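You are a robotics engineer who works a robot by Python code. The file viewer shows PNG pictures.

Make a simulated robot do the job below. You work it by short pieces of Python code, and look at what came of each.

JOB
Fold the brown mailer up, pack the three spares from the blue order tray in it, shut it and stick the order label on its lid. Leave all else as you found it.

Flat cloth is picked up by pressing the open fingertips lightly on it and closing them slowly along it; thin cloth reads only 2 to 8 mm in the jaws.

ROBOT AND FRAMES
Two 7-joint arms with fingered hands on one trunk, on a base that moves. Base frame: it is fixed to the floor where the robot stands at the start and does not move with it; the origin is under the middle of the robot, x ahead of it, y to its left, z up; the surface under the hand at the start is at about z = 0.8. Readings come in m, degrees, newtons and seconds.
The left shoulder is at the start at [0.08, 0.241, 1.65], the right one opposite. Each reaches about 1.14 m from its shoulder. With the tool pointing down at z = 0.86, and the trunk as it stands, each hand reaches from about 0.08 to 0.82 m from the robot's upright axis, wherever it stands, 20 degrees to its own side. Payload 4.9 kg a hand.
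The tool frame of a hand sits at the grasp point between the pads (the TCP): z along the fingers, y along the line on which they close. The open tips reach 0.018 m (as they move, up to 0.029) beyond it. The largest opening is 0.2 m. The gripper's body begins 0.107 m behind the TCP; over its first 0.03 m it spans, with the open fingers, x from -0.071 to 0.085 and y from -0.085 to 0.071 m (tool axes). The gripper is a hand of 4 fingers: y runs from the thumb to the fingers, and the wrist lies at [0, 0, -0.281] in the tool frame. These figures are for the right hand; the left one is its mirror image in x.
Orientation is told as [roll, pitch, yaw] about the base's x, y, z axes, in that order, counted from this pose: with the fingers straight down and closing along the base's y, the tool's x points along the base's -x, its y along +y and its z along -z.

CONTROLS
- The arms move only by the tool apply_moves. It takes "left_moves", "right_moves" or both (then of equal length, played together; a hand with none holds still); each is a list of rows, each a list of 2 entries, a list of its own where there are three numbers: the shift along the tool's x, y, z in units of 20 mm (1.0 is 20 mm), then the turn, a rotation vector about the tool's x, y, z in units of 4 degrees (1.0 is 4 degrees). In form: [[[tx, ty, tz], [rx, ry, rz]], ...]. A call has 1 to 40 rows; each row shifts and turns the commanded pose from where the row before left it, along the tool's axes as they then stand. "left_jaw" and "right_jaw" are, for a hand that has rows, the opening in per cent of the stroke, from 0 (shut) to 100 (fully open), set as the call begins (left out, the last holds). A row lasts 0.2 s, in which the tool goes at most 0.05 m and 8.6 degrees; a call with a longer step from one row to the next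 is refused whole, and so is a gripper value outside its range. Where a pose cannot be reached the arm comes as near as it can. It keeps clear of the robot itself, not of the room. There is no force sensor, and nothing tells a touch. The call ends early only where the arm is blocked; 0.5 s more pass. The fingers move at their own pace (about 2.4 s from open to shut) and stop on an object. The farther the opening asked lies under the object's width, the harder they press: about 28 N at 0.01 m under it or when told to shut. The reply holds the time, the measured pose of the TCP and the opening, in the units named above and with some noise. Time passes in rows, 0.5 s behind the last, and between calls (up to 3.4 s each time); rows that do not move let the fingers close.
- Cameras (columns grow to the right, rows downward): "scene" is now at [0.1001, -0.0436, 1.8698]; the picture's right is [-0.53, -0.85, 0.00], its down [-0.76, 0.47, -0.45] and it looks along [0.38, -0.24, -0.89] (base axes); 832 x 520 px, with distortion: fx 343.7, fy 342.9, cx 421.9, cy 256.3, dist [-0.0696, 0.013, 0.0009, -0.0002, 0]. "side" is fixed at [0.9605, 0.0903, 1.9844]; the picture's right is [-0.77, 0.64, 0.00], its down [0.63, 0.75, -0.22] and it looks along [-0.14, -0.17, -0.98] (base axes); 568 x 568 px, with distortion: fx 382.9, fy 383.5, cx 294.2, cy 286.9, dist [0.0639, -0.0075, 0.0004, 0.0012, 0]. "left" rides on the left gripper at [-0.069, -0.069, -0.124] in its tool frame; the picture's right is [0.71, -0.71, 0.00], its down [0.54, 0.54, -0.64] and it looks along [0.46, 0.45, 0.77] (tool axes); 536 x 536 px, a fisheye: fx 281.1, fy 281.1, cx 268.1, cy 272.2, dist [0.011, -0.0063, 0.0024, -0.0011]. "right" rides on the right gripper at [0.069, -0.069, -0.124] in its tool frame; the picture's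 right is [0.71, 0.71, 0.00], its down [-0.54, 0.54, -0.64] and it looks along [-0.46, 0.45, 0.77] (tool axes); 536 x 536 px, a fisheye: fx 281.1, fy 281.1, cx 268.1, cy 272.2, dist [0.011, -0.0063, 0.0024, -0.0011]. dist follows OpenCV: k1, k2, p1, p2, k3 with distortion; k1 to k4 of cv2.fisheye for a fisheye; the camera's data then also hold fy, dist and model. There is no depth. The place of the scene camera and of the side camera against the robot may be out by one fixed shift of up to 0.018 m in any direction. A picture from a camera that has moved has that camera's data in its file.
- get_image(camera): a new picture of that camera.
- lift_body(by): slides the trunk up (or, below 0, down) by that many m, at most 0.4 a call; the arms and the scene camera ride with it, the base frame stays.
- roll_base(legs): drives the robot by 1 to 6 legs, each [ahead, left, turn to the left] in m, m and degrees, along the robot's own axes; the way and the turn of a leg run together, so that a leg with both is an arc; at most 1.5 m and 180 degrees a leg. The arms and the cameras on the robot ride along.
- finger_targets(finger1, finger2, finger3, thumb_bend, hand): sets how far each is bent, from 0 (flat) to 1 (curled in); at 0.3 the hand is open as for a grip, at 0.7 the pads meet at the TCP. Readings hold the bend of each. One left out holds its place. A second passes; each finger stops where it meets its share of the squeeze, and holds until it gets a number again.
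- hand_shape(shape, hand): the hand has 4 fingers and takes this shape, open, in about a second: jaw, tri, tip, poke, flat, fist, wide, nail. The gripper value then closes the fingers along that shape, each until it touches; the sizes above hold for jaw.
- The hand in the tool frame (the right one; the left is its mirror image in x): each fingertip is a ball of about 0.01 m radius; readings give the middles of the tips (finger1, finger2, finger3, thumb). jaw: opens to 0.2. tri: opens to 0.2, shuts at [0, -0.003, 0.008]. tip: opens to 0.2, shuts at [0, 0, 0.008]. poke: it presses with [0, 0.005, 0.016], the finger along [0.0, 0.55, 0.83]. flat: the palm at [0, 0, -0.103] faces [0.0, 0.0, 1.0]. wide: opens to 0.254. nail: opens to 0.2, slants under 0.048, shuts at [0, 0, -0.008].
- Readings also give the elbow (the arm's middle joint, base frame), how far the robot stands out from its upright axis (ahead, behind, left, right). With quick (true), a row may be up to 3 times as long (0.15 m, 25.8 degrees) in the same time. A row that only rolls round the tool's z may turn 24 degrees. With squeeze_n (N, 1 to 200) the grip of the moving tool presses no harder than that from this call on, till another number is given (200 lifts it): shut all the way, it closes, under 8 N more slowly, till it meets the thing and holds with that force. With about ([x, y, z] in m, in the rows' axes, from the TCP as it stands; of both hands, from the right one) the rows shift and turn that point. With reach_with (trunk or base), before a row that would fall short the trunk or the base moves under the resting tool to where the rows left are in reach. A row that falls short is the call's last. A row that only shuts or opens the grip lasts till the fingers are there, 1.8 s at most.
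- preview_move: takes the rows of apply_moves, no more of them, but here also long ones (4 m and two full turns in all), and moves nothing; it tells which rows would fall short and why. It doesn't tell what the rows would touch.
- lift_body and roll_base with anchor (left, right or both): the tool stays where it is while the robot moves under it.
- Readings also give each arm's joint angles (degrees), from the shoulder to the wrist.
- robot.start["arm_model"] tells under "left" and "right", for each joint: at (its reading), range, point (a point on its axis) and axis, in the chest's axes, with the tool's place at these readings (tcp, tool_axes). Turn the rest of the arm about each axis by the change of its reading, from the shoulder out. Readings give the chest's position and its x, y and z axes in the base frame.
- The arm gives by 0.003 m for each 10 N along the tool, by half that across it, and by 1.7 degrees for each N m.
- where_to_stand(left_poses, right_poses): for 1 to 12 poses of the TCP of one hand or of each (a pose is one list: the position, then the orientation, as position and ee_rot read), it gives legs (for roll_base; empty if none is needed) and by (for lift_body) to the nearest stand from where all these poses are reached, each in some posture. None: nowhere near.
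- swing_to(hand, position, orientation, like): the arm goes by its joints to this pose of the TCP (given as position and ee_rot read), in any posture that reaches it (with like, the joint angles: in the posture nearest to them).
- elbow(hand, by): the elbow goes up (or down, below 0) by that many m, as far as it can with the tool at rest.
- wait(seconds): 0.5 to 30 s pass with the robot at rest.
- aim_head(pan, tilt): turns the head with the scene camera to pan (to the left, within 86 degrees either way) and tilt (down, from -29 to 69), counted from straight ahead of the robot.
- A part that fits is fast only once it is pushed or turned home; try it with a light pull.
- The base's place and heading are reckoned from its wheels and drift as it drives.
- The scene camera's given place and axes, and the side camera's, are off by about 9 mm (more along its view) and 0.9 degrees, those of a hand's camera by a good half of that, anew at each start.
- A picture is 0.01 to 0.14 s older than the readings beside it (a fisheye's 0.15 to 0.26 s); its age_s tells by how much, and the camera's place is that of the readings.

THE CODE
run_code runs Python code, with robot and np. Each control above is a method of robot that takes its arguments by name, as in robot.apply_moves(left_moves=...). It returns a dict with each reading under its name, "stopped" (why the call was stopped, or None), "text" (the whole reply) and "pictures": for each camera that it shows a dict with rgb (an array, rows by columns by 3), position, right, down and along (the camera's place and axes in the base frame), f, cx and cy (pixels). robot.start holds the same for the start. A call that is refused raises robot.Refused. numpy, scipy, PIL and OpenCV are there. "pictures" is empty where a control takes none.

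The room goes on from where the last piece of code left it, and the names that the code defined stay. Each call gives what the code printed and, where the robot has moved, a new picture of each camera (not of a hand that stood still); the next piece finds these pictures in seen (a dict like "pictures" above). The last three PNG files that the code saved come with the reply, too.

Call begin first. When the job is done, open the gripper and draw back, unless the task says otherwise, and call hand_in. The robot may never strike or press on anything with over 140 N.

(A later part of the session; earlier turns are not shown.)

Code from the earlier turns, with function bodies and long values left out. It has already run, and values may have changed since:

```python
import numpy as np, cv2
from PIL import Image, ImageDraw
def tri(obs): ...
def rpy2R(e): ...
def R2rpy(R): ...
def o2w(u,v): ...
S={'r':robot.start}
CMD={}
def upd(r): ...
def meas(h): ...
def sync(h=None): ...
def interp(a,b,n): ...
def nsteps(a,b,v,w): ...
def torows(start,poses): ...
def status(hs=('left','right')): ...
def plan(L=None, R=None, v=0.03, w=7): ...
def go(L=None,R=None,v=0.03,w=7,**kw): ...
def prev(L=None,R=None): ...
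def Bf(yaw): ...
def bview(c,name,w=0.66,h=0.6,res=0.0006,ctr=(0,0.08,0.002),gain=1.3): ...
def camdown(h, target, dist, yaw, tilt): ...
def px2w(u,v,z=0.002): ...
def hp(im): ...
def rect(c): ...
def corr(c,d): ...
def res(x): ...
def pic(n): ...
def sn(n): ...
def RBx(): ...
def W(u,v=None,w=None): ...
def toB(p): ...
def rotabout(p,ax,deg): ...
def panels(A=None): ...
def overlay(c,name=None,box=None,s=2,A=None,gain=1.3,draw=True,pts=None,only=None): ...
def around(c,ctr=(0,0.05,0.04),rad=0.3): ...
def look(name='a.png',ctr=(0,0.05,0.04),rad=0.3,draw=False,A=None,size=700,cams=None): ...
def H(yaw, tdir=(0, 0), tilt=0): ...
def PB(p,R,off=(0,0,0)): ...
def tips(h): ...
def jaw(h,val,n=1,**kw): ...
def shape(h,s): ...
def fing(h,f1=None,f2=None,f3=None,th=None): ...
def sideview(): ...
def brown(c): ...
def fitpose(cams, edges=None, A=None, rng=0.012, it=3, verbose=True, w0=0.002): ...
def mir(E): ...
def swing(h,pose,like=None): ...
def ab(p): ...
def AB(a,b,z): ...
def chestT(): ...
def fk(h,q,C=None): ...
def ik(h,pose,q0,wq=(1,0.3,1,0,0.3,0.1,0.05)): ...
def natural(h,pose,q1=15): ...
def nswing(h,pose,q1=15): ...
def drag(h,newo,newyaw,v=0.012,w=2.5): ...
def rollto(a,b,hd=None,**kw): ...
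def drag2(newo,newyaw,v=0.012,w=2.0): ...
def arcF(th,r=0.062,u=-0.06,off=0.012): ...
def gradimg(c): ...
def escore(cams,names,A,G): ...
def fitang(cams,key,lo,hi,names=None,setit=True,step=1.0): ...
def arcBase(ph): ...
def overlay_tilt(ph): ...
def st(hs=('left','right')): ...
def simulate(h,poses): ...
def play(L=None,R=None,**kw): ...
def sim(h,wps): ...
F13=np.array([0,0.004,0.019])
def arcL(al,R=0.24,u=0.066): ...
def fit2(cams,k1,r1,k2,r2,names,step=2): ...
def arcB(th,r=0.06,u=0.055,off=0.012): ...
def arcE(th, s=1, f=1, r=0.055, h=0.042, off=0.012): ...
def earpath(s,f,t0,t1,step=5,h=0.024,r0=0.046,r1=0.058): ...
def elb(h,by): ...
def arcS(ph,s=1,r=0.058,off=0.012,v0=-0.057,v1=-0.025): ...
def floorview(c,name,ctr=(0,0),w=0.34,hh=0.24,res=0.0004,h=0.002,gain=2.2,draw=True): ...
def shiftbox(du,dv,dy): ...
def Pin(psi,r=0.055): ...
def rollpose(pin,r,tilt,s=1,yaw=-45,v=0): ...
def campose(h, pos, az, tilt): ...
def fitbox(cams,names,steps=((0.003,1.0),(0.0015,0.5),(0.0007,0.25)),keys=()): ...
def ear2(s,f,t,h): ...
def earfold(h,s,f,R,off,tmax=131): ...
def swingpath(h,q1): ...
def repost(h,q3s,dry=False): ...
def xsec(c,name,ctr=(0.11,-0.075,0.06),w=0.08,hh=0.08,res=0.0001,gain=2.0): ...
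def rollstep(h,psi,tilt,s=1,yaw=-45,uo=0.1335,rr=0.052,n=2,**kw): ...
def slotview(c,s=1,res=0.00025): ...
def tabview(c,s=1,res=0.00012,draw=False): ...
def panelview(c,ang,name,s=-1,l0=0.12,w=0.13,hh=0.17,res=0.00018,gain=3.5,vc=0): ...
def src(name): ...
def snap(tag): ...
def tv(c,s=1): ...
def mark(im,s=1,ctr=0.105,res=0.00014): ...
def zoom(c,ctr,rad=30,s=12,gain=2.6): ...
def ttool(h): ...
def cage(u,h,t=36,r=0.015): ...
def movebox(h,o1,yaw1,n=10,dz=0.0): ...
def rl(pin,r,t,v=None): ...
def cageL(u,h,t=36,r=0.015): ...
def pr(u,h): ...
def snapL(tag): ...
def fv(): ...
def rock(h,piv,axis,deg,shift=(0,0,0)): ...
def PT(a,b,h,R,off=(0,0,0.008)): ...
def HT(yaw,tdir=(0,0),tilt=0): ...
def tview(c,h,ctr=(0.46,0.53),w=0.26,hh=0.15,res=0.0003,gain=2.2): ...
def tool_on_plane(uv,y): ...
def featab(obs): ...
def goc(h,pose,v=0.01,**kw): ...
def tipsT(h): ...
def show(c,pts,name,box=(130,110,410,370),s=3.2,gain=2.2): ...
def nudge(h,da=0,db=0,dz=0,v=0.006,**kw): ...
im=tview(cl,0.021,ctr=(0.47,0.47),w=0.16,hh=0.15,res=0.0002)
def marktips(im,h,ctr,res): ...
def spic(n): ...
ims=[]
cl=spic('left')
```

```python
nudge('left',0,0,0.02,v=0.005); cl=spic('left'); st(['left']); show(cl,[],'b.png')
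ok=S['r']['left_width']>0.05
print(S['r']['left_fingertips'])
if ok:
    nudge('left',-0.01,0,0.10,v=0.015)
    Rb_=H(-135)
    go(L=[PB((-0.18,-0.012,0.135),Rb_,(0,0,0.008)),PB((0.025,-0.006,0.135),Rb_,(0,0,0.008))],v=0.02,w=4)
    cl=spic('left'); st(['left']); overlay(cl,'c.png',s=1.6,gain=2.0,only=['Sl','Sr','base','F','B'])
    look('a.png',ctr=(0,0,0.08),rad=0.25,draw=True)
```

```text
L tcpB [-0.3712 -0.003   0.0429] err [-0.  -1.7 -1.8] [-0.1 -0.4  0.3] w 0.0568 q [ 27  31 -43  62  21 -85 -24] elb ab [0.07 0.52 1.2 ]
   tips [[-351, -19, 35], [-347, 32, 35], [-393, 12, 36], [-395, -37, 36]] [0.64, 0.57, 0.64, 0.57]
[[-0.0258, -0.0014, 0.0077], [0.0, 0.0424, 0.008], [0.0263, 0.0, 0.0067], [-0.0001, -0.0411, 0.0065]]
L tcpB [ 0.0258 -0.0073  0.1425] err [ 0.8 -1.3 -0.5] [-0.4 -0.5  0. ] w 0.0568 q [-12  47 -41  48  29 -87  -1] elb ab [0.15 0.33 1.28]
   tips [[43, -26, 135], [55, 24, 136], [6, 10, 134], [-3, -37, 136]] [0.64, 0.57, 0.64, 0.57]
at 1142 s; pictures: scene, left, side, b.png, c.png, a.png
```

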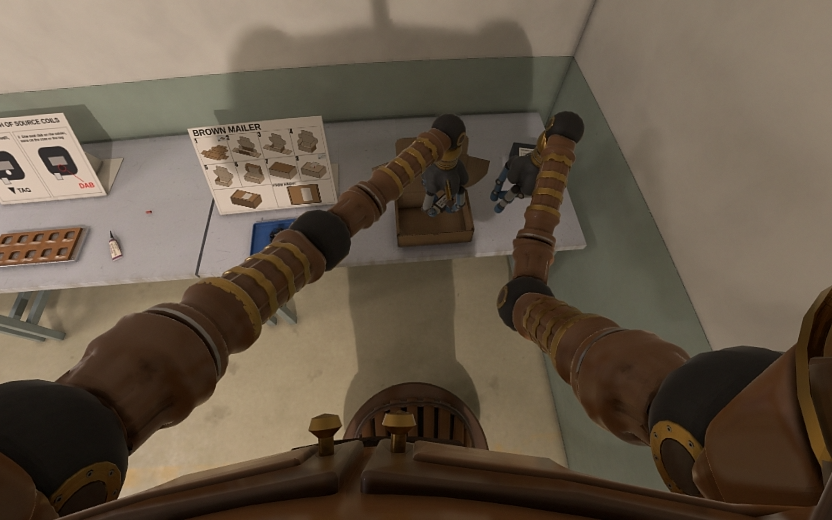

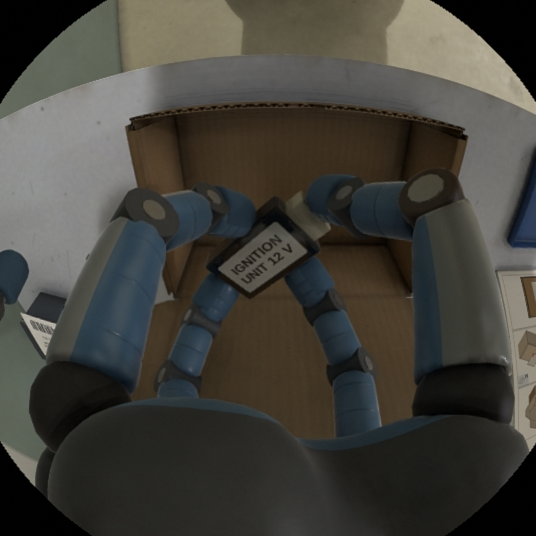

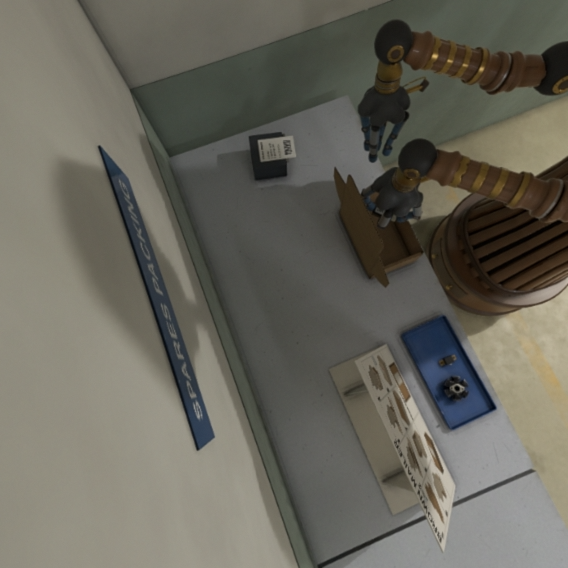

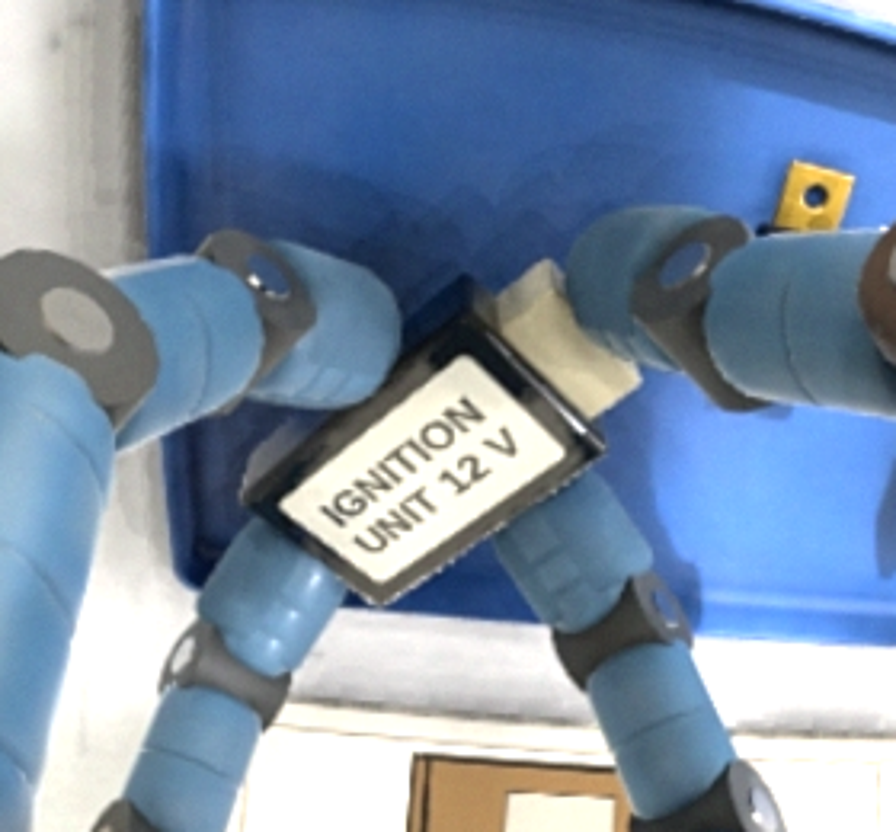

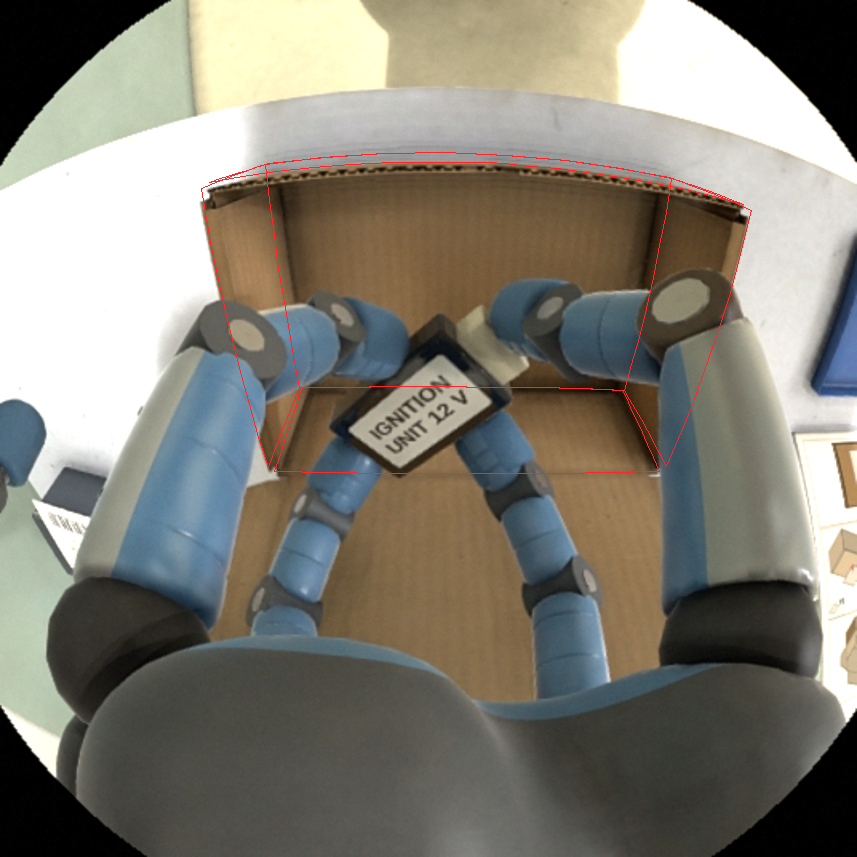

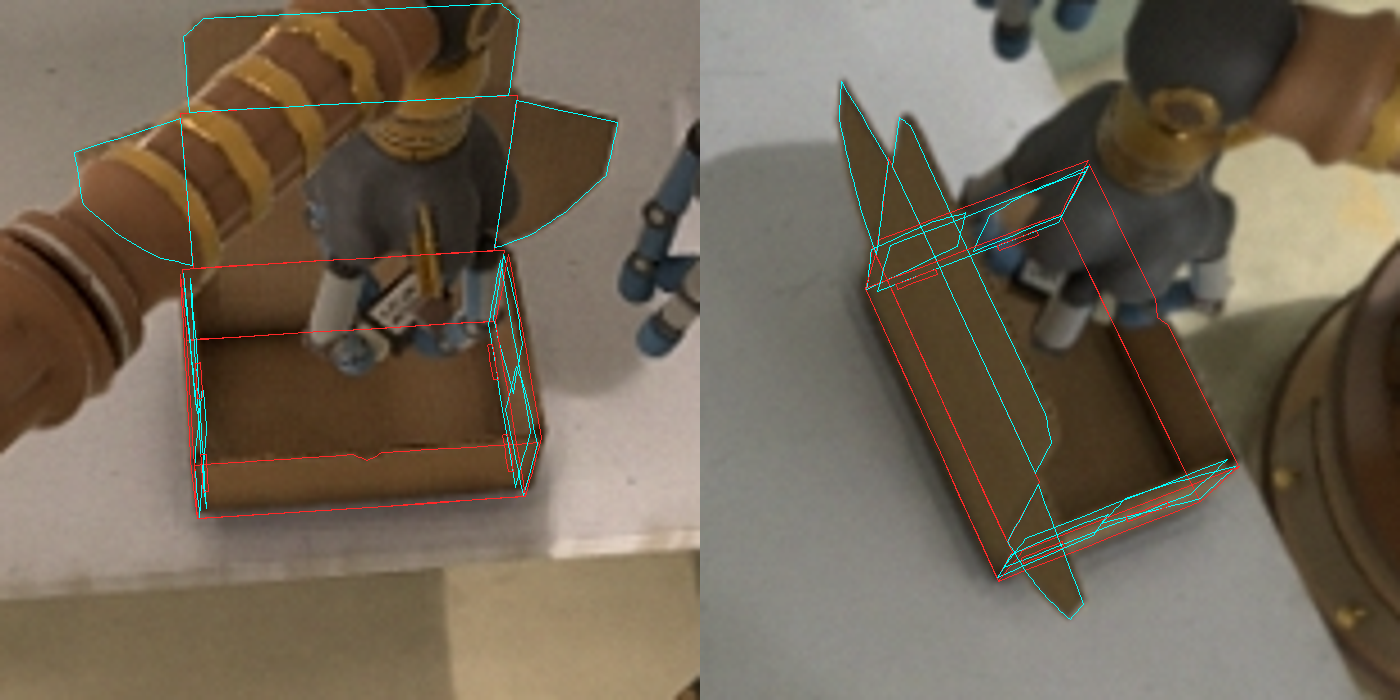

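```python
shiftbox(0,0.002,0); Rb_=H(-135); T8=(0,0,0.008)
go(L=[PB((0.038,0.002,0.10),Rb_,T8),PB((0.040,0.003,0.035),Rb_,T8)],v=0.012); st(['left'])
go(L=[PB((0.040,0.003,0.0165),Rb_,T8)],v=0.004,tol=0.03); st(['left'])
jaw('left',38,3,squeeze_n=200); st(['left'])
go(L=[PB((0.039,0.003,0.045),Rb_,T8),PB((0.01,0.0,0.06),Rb_,T8)],v=0.008)
cl=spic('left'); floorview(cl,'b.png',gain=2.5,h=0.015)
```

```text
{'o': array([ 0.47929154, -0.07128129,  0.8       ]), 'yaw': np.float64(-18.4)} [0.47799992 0.07948255 0.8       ]
NOTE ['left hand out of reach, approached as far as the arm can: row 7 (row 7: the arm is stretched; short by 0.008 m and 0.0 degrees)']
STOPPED None
L tcpB [0.0404 0.0044 0.0823] err [ 0.4  1.4 39.3] [-0.4 -0.5  0. ] w 0.0568 q [-24  56 -38  18  33 -70  -8] elb ab [0.16 0.25 1.34]
   tips [[57, -14, 75], [70, 36, 75], [23, 22, 73], [11, -25, 76]] [0.64, 0.57, 0.64, 0.57]
R tcpB [ 0.2082 -0.0537  0.1885] err [0.6 1.1 0.9] [ 0.2 -0.1  0.2] w 0.0001 q [  -6   26   26   83    3 -112  -64] elb ab [ 0.04 -0.04  1.18]
   tips [[184, -68, 176], [180, -28, 176], [218, -34, 167], [192, -35, 202]] [0.59, 0.56, 0.59, 0.76]
Traceback (most recent call last):
  File "code186", line 2, in <module>
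    go(L=[PB((0.038,0.002,0.10),Rb_,T8),PB((0.040,0.003,0.035),Rb_,T8)],v=0.012); st(['left'])
    ~~^^^^^^^^^^^^^^^^^^^^^^^^^^^^^^^^^^^^^^^^^^^^^^^^^^^^^^^^^^^^^^^^^^^^^^^^^^
RuntimeError: stopped
at 1144 s; pictures: scene, left, side
```

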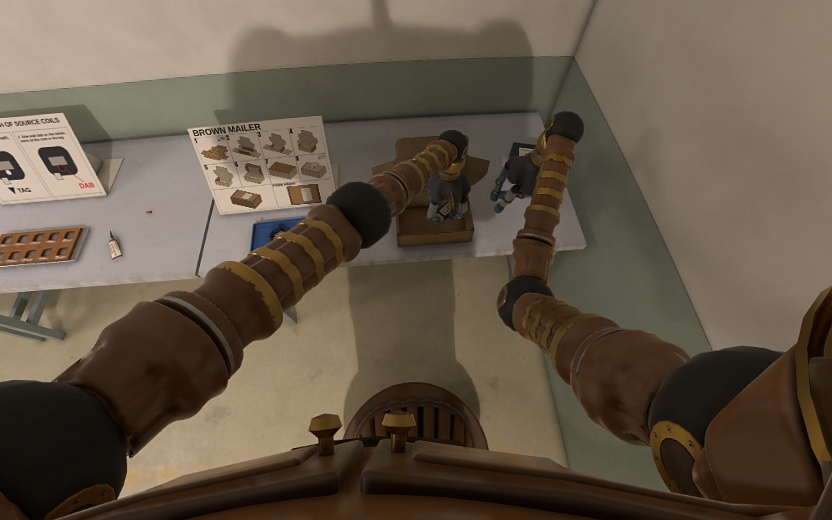

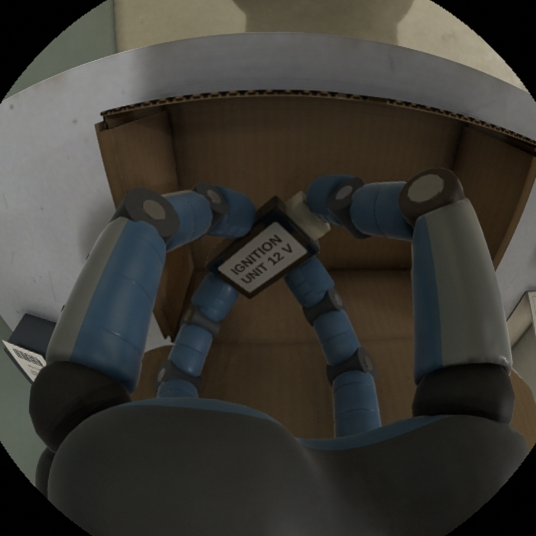

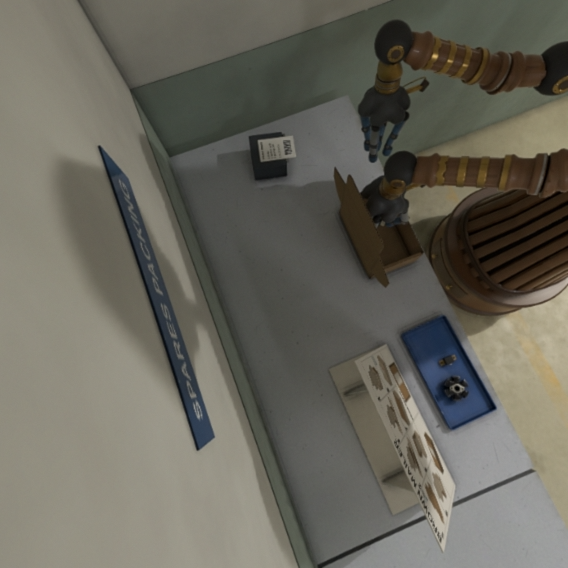

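```python
sync()
go(L=[PB((0.03,-0.005,0.135),Rb_,T8)],v=0.012)
go(R=[PB((0.245,-0.06,0.09),H(-45,(-1,0.5),15),F13)],v=0.02); st()
rollto(-0.18,0.205,anchor='both'); st()
cl=spic('left'); overlay(cl,'c.png',s=1.6,gain=2.0,only=['Sl','Sr','base','F','B'])
look('a.png',ctr=(0,0,0.08),rad=0.25,draw=True)
```

```text
L tcpB [ 0.0287 -0.0071  0.1446] err [-1.3 -2.1  1.6] [0.2 0.1 0.3] w 0.0568 q [-12  48 -43  48  30 -87   0] elb ab [0.16 0.33 1.29]
   tips [[46, -25, 137], [58, 25, 138], [11, 10, 136], [0, -36, 138]] [0.64, 0.57, 0.64, 0.57]
R tcpB [ 0.2523 -0.065   0.1055] err [ 0.2  0.  -1.9] [-0.3  0.5  0. ] w 0.0001 q [ -3  21  28  80   6 -98 -69] elb ab [-0.   -0.05  1.16]
   tips [[228, -77, 91], [225, -38, 96], [263, -43, 86], [236, -48, 121]] [0.59, 0.56, 0.59, 0.76]
base None [-0.1107, 0.2488, -20.3] [-0.18181183  0.20273231]
L tcpB [ 0.0275 -0.0089  0.1442] err [0. 0. 0.] [0. 0. 0.] w 0.0571 q [ -7  36 -46  69  25 -96   6] elb ab [0.19 0.37 1.22]
   tips [[44, -27, 136], [57, 23, 137], [9, 9, 135], [-1, -38, 138]] [0.64, 0.57, 0.64, 0.57]
R tcpB [ 0.2491 -0.0658  0.1069] err [0. 0. 0.] [0. 0. 0.] w 0.0001 q [  -5   10   28   94   11 -102  -67] elb ab [ 0.   -0.06  1.13]
   tips [[225, -78, 92], [222, -39, 97], [260, -44, 88], [233, -49, 122]] [0.59, 0.56, 0.59, 0.76]
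at 1150 s; pictures: scene, right, left, side, c.png, a.png
```

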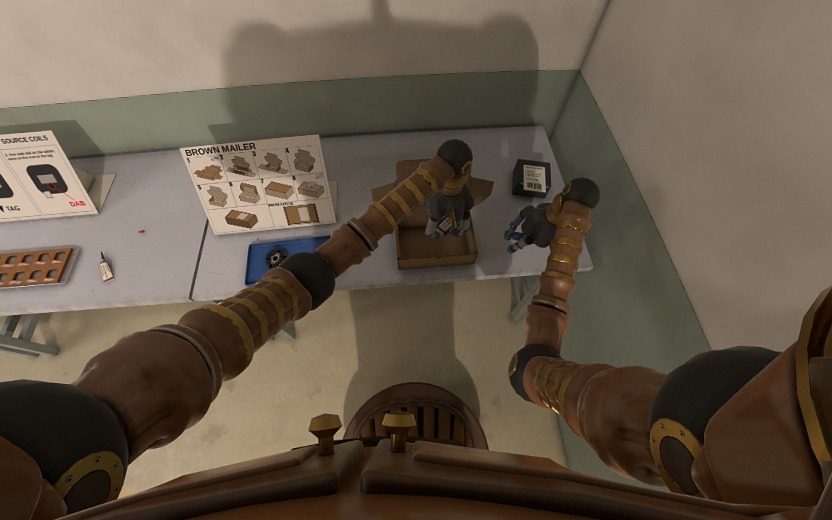

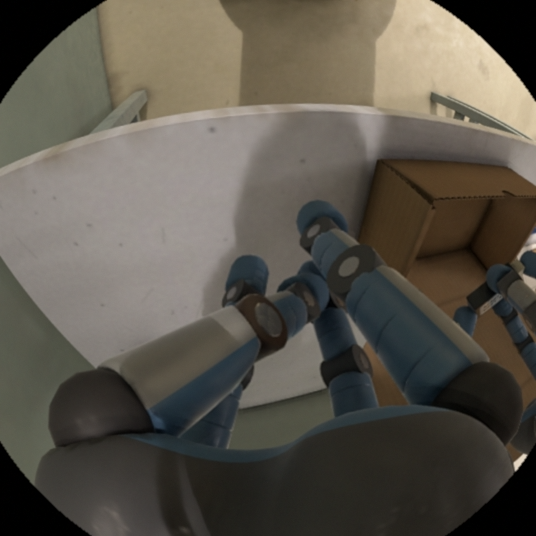

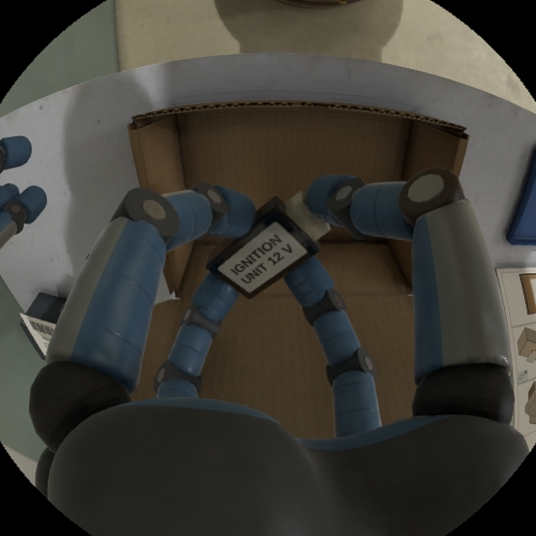

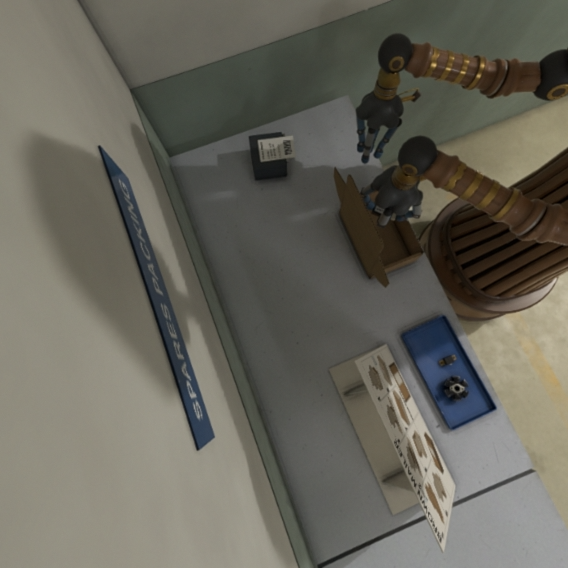

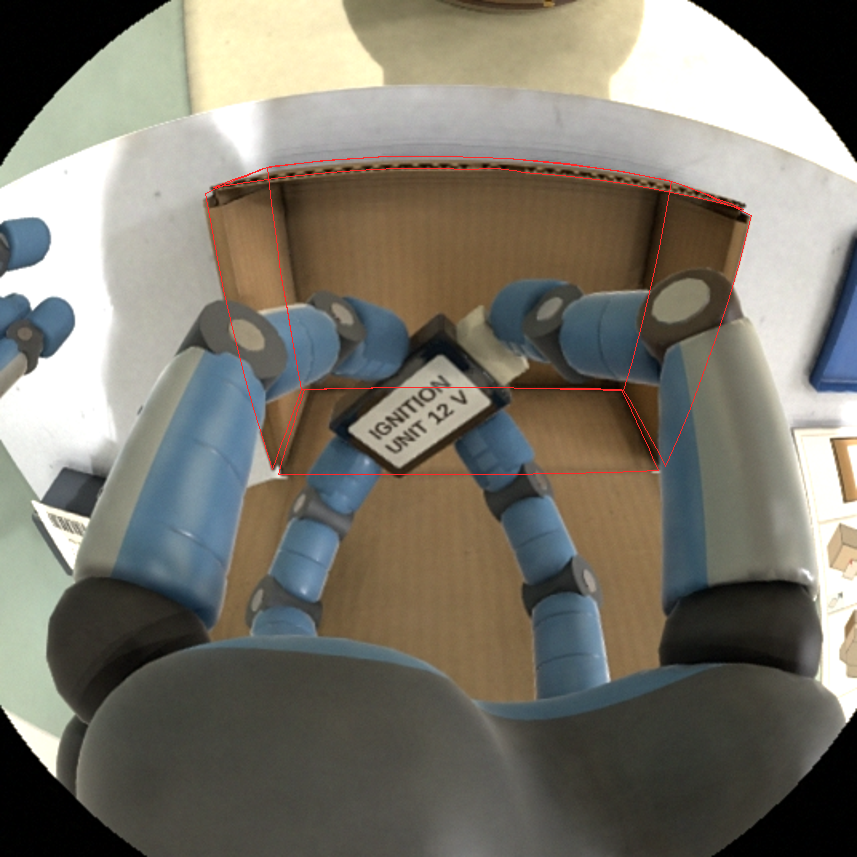

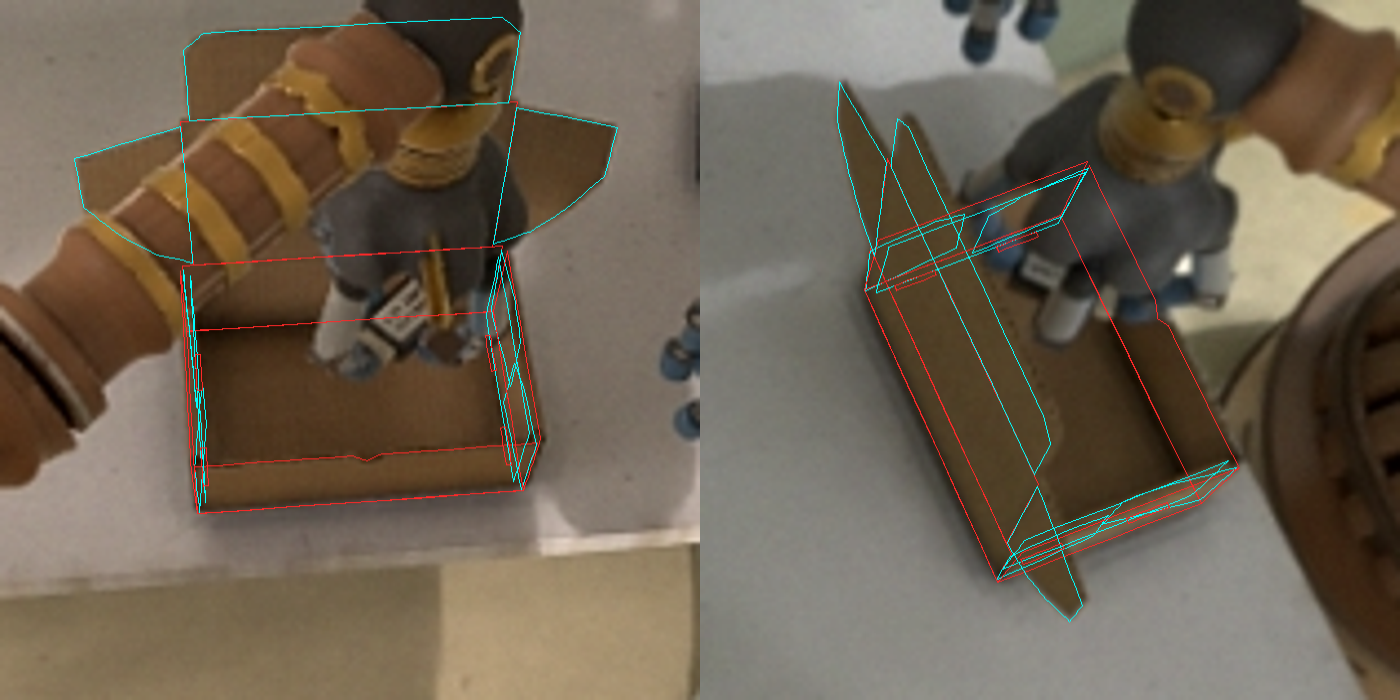

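```python
go(L=[PB((0.038,0.002,0.10),Rb_,T8),PB((0.040,0.003,0.035),Rb_,T8)],v=0.012); st(['left'])
e=meas('left')[0]-CMD['left'][0]
po=PB((0.040,0.003,0.0160),Rb_,T8); go(L=[(po[0]-e,po[1])],v=0.004,tol=0.03); st(['left'])
jaw('left',38,3,squeeze_n=200); st(['left'])
go(L=[PB((0.039,0.003,0.045),Rb_,T8),PB((0.0,0.0,0.06),Rb_,T8)],v=0.008)
cl=spic('left'); floorview(cl,'b.png',gain=2.5,h=0.015)
```

```text
L tcpB [0.0381 0.0025 0.0429] err [-1.9 -0.5 -0.1] [0.1 0.1 0.3] w 0.0571 q [-14  39 -44  48  26 -79   3] elb ab [0.2  0.33 1.24]
   tips [[55, -16, 35], [67, 34, 36], [20, 20, 34], [9, -27, 36]] [0.64, 0.57, 0.64, 0.57]
L tcpB [0.0417 0.003  0.0241] err [-0.2 -0.5 -0. ] [0.1 0.1 0.3] w 0.0571 q [-16  40 -44  42  27 -76   2] elb ab [0.19 0.32 1.24]
   tips [[59, -15, 16], [71, 35, 17], [24, 20, 15], [13, -26, 18]] [0.64, 0.57, 0.64, 0.57]
L tcpB [0.0416 0.0031 0.0243] err [-0.3 -0.5  0.2] [0.2 0.1 0.3] w 0.077 q [-16  40 -44  43  27 -76   2] elb ab [0.19 0.32 1.24]
   tips [[76, -31, 16], [75, 38, 16], [8, 35, 16], [7, -31, 16]] [0.55, 0.55, 0.55, 0.54]
at 1158 s; pictures: scene, left, side, b.png
```

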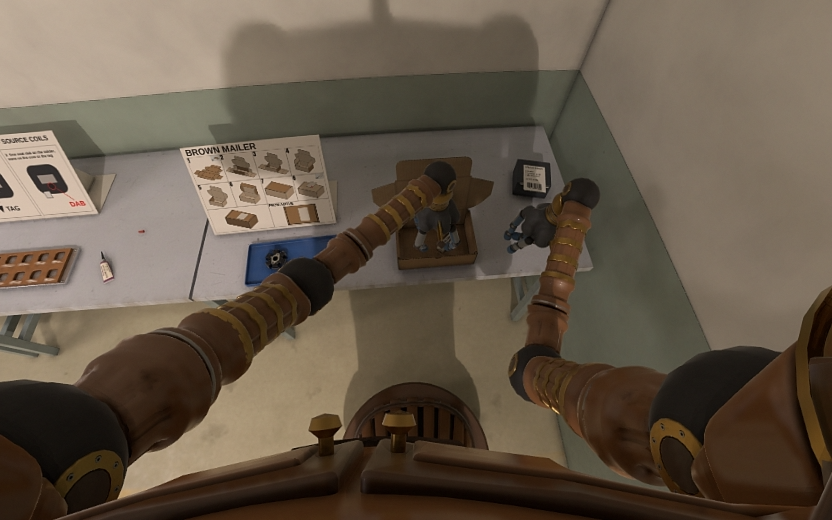

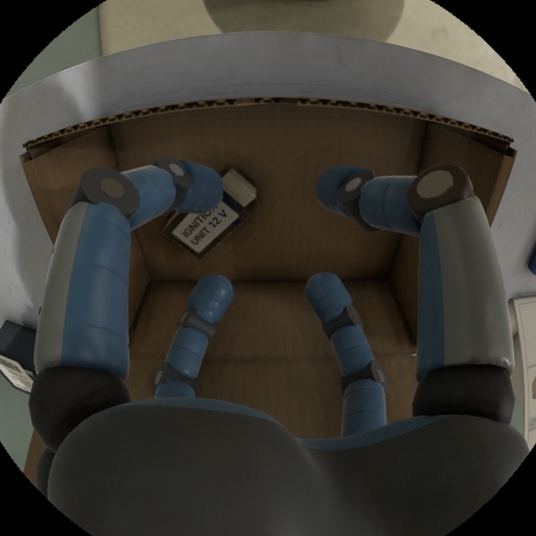

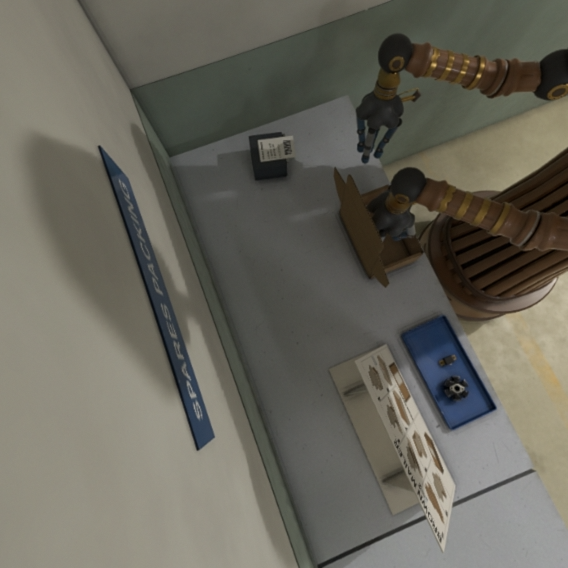

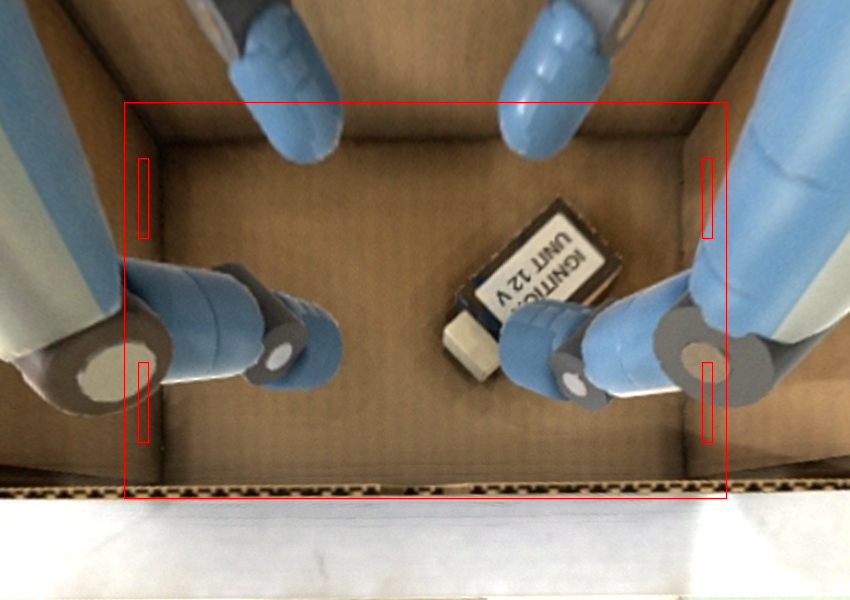

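```python
go(L=[PB((-0.025,-0.012,0.05),Rb_,T8)],v=0.012,left_jaw=3); jaw('left',3,2)
go(L=[PB((-0.022,-0.014,0.019),Rb_,T8)],v=0.008); st(['left'])
go(L=[PB((0.026,-0.014,0.019),Rb_,T8)],v=0.005,tol=0.03); st(['left'])
go(L=[PB((0.01,-0.010,0.025),Rb_,T8),PB((-0.01,-0.003,0.06),Rb_,T8)],v=0.01); jaw('left',26,2)
cl=spic('left'); floorview(cl,'b.png',gain=2.5,h=0.015)
go(L=[PB((-0.02,-0.008,0.135),Rb_,T8),PB((-0.22,-0.02,0.135),Rb_,T8),PT(0.444,0.513,0.09,HT(-135))],v=0.025)
goc('left',PT(0.444,0.513,0.042,HT(-135)),v=0.012)
cl=spic('left'); print(tipsT('left'))
Image.fromarray(marktips(tview(cl,0.019,ctr=(0.45,0.54),w=0.18,hh=0.13,res=0.0002),'left',(0.45,0.54),0.0002)).save('c.png')
```

```text
L tcpB [-0.0234 -0.0127  0.026 ] err [-1.4  1.3 -1. ] [0.2 0.1 0.3] w 0.0062 q [ -5  32 -46  59  22 -82   0] elb ab [0.17 0.38 1.2 ]
   tips [[-14, -22, 18], [-15, -4, 18], [-32, -3, 18], [-33, -22, 16]] [0.69, 0.69, 0.69, 0.69]
L tcpB [ 0.0255 -0.0123  0.0263] err [-0.5  1.7 -0.7] [0.1 0.1 0.3] w 0.0062 q [-12  36 -45  51  25 -79   3] elb ab [0.18 0.34 1.22]
   tips [[35, -21, 19], [34, -4, 18], [16, -2, 18], [16, -21, 17]] [0.69, 0.69, 0.69, 0.69]
[[420, 488, 45], [472, 488, 45], [471, 539, 46], [421, 539, 45]]
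at 1176 s; pictures: scene, left, side, b.png, c.png
```

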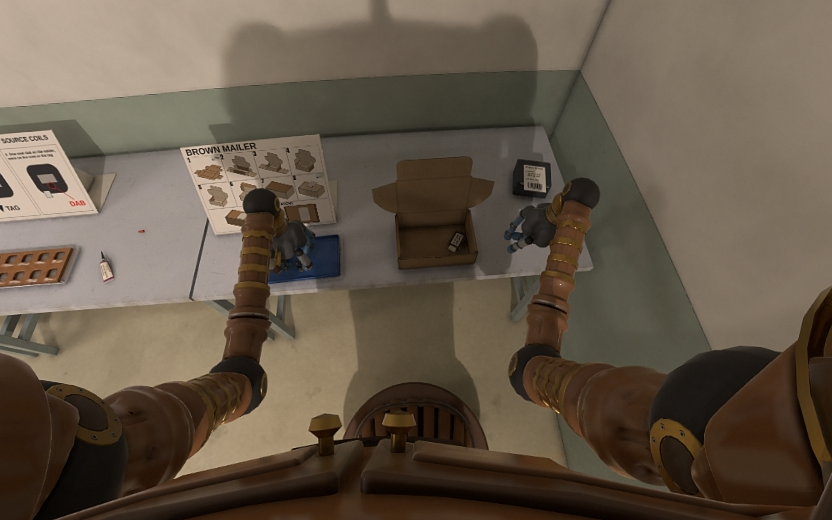

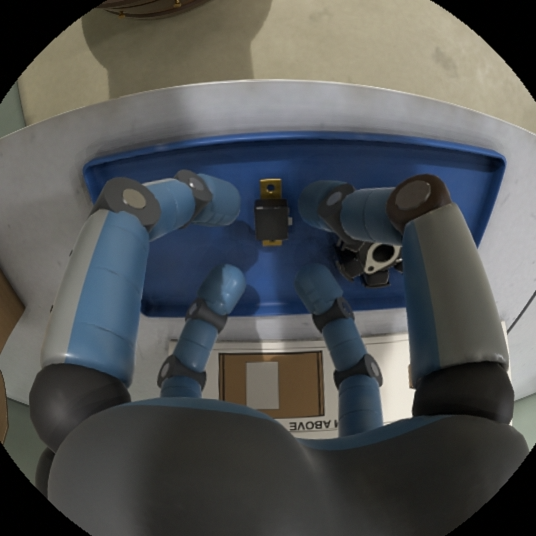

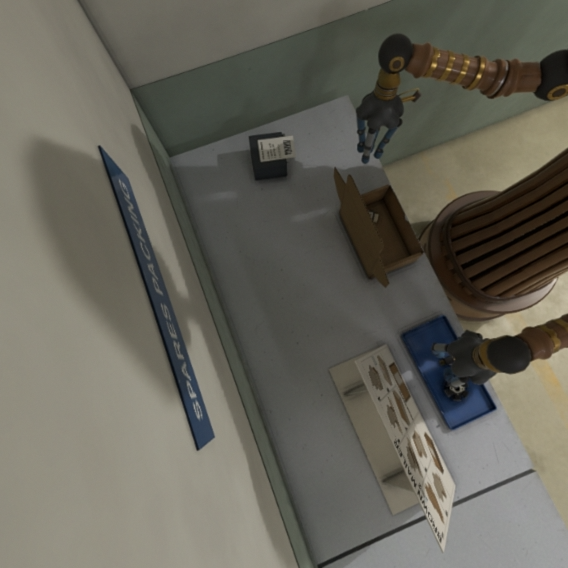

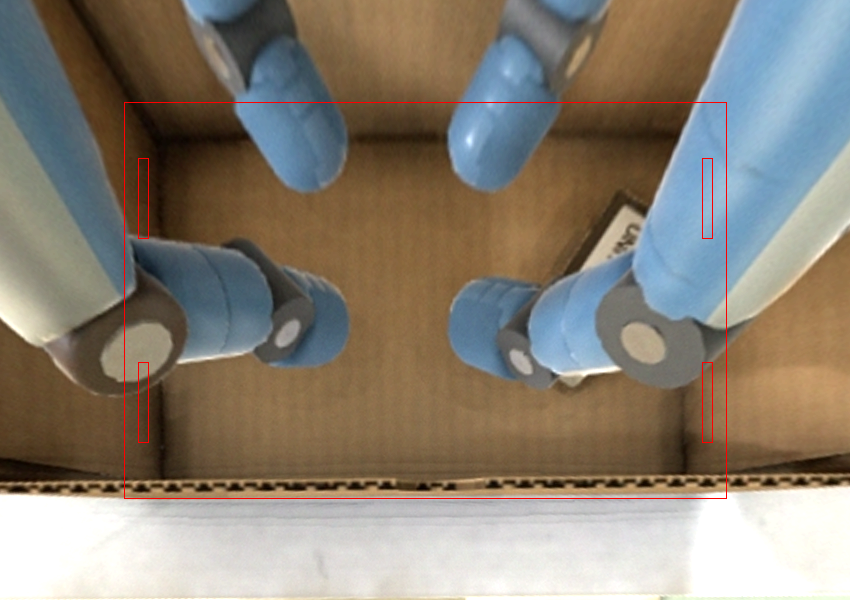

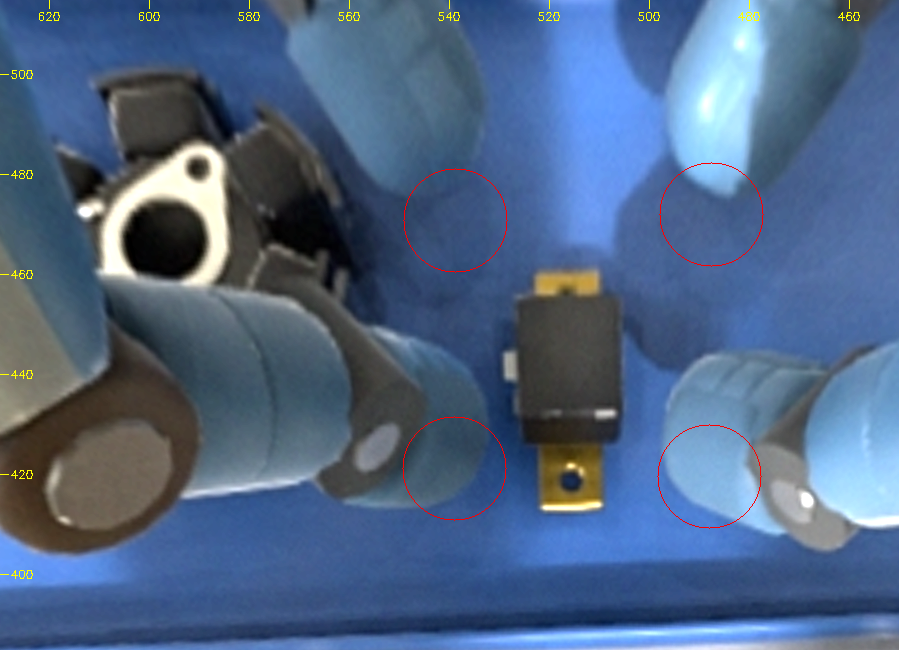

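```python
nudge('left',-0.002,0.0025,-0.02,v=0.006); print(tipsT('left'))
hz=np.mean([t[2] for t in tipsT('left')])/1000
nudge('left',0,0,0.0148-hz,v=0.004); print(tipsT('left')); st(['left'])
jaw('left',0,3,squeeze_n=12); upd(robot.wait(seconds=1.0)); print(S['r']['left_fingertips']); c1=pic('left')
nudge('left',0,0,0.02,v=0.005); c2=spic('left'); st(['left']); print(S['r']['left_fingertips'])
Image.fromarray(np.hstack([overlay(c,None,box=(180,140,370,340),s=4,gain=2.4,draw=False) for c in (c1,c2)])).save('b.png')
```

```text
[[417, 491, 25], [469, 491, 25], [468, 542, 25], [419, 542, 25]]
[[417, 492, 15], [469, 492, 15], [468, 543, 16], [419, 543, 15]]
L tcpB [-0.438  -0.0389  0.0233] err [-0.3  1.3  1.1] [ 0.1  0.  -0.2] w 0.0531 q [ 45  13 -44  82   9 -91 -45] elb ab [0.02 0.51 1.14]
   tips [[-412, -65, 15], [-412, -12, 15], [-464, -14, 16], [-463, -63, 15]] [0.6, 0.6, 0.6, 0.59]
[[-0.0214, 0.0011, 0.007], [-0.0016, 0.0219, 0.0055], [0.0257, -0.0014, 0.0076], [0.0003, -0.021, 0.0069]]
L tcpB [-0.4371 -0.0394  0.0423] err [0.5 0.9 0.1] [-0.1 -0.1  0. ] w 0.0304 q [ 45  13 -43  84   9 -94 -45] elb ab [0.02 0.51 1.14]
   tips [[-422, -54, 36], [-420, -24, 35], [-457, -22, 35], [-452, -54, 36]] [0.66, 0.65, 0.64, 0.64]
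[[-0.0212, -0.0001, 0.0066], [-0.0011, 0.0233, 0.0073], [0.0263, -0.002, 0.0077], [0.0003, -0.0211, 0.0063]]
at 1182 s; pictures: scene, left, side, b.png
```

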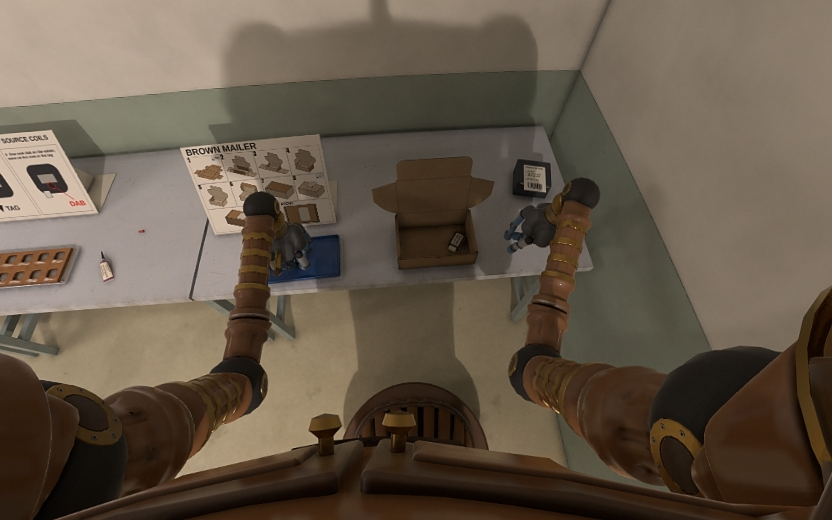

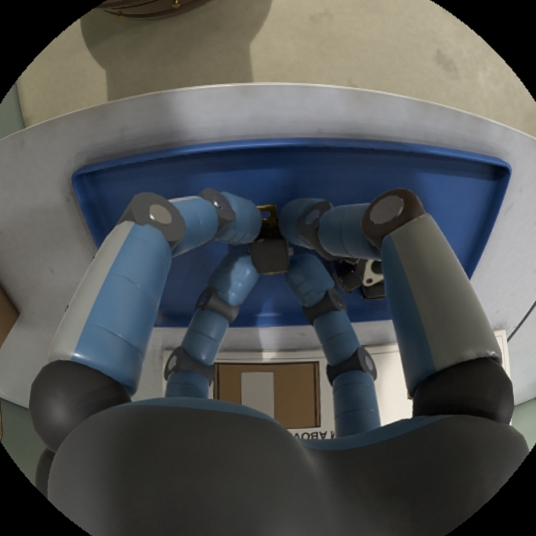

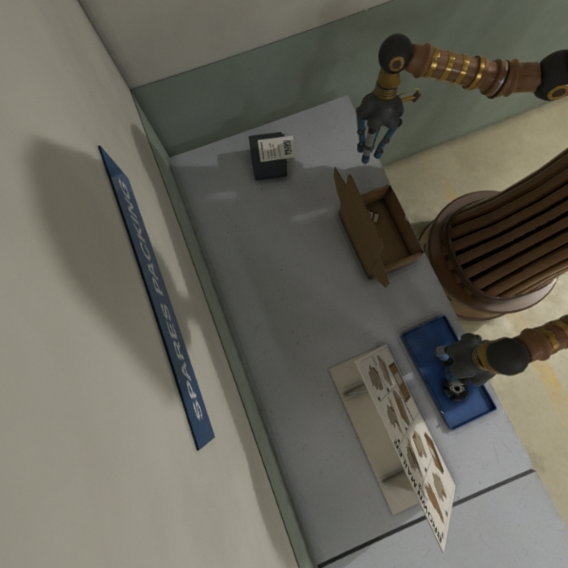

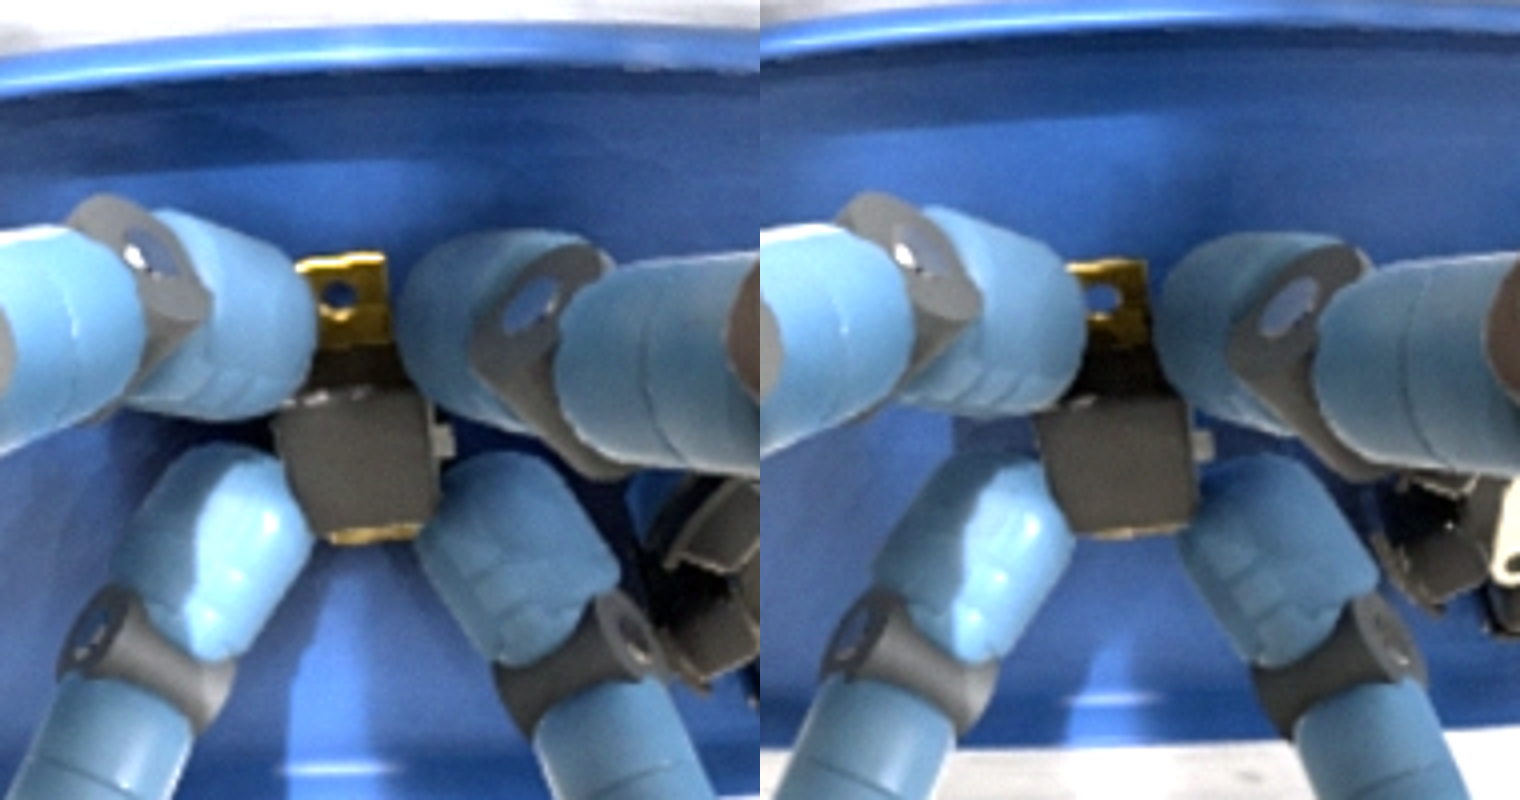

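```python
nudge('left',0,0,0.10,v=0.015)
go(L=[PB((-0.2,-0.015,0.135),Rb_,T8),PB((0.018,-0.003,0.135),Rb_,T8)],v=0.02,w=4)
go(L=[PB((0.018,0.006,0.05),Rb_,T8)],v=0.012); cl=spic('left'); st(['left'])
floorview(cl,'b.png',gain=2.5,h=0.018)
floorview(pic('scene'),'c.png',gain=2.5,h=0.018)
```

```text
L tcpB [0.0161 0.0063 0.0585] err [-1.9  0.3  0.5] [ 0.1 -0.2  0. ] w 0.0304 q [-10  37 -44  54  25 -83   1] elb ab [0.19 0.35 1.23]
   tips [[31, -9, 52], [33, 22, 51], [-2, 24, 51], [1, -9, 53]] [0.66, 0.65, 0.64, 0.64]
at 1192 s; pictures: scene, left, side, b.png, c.png
```

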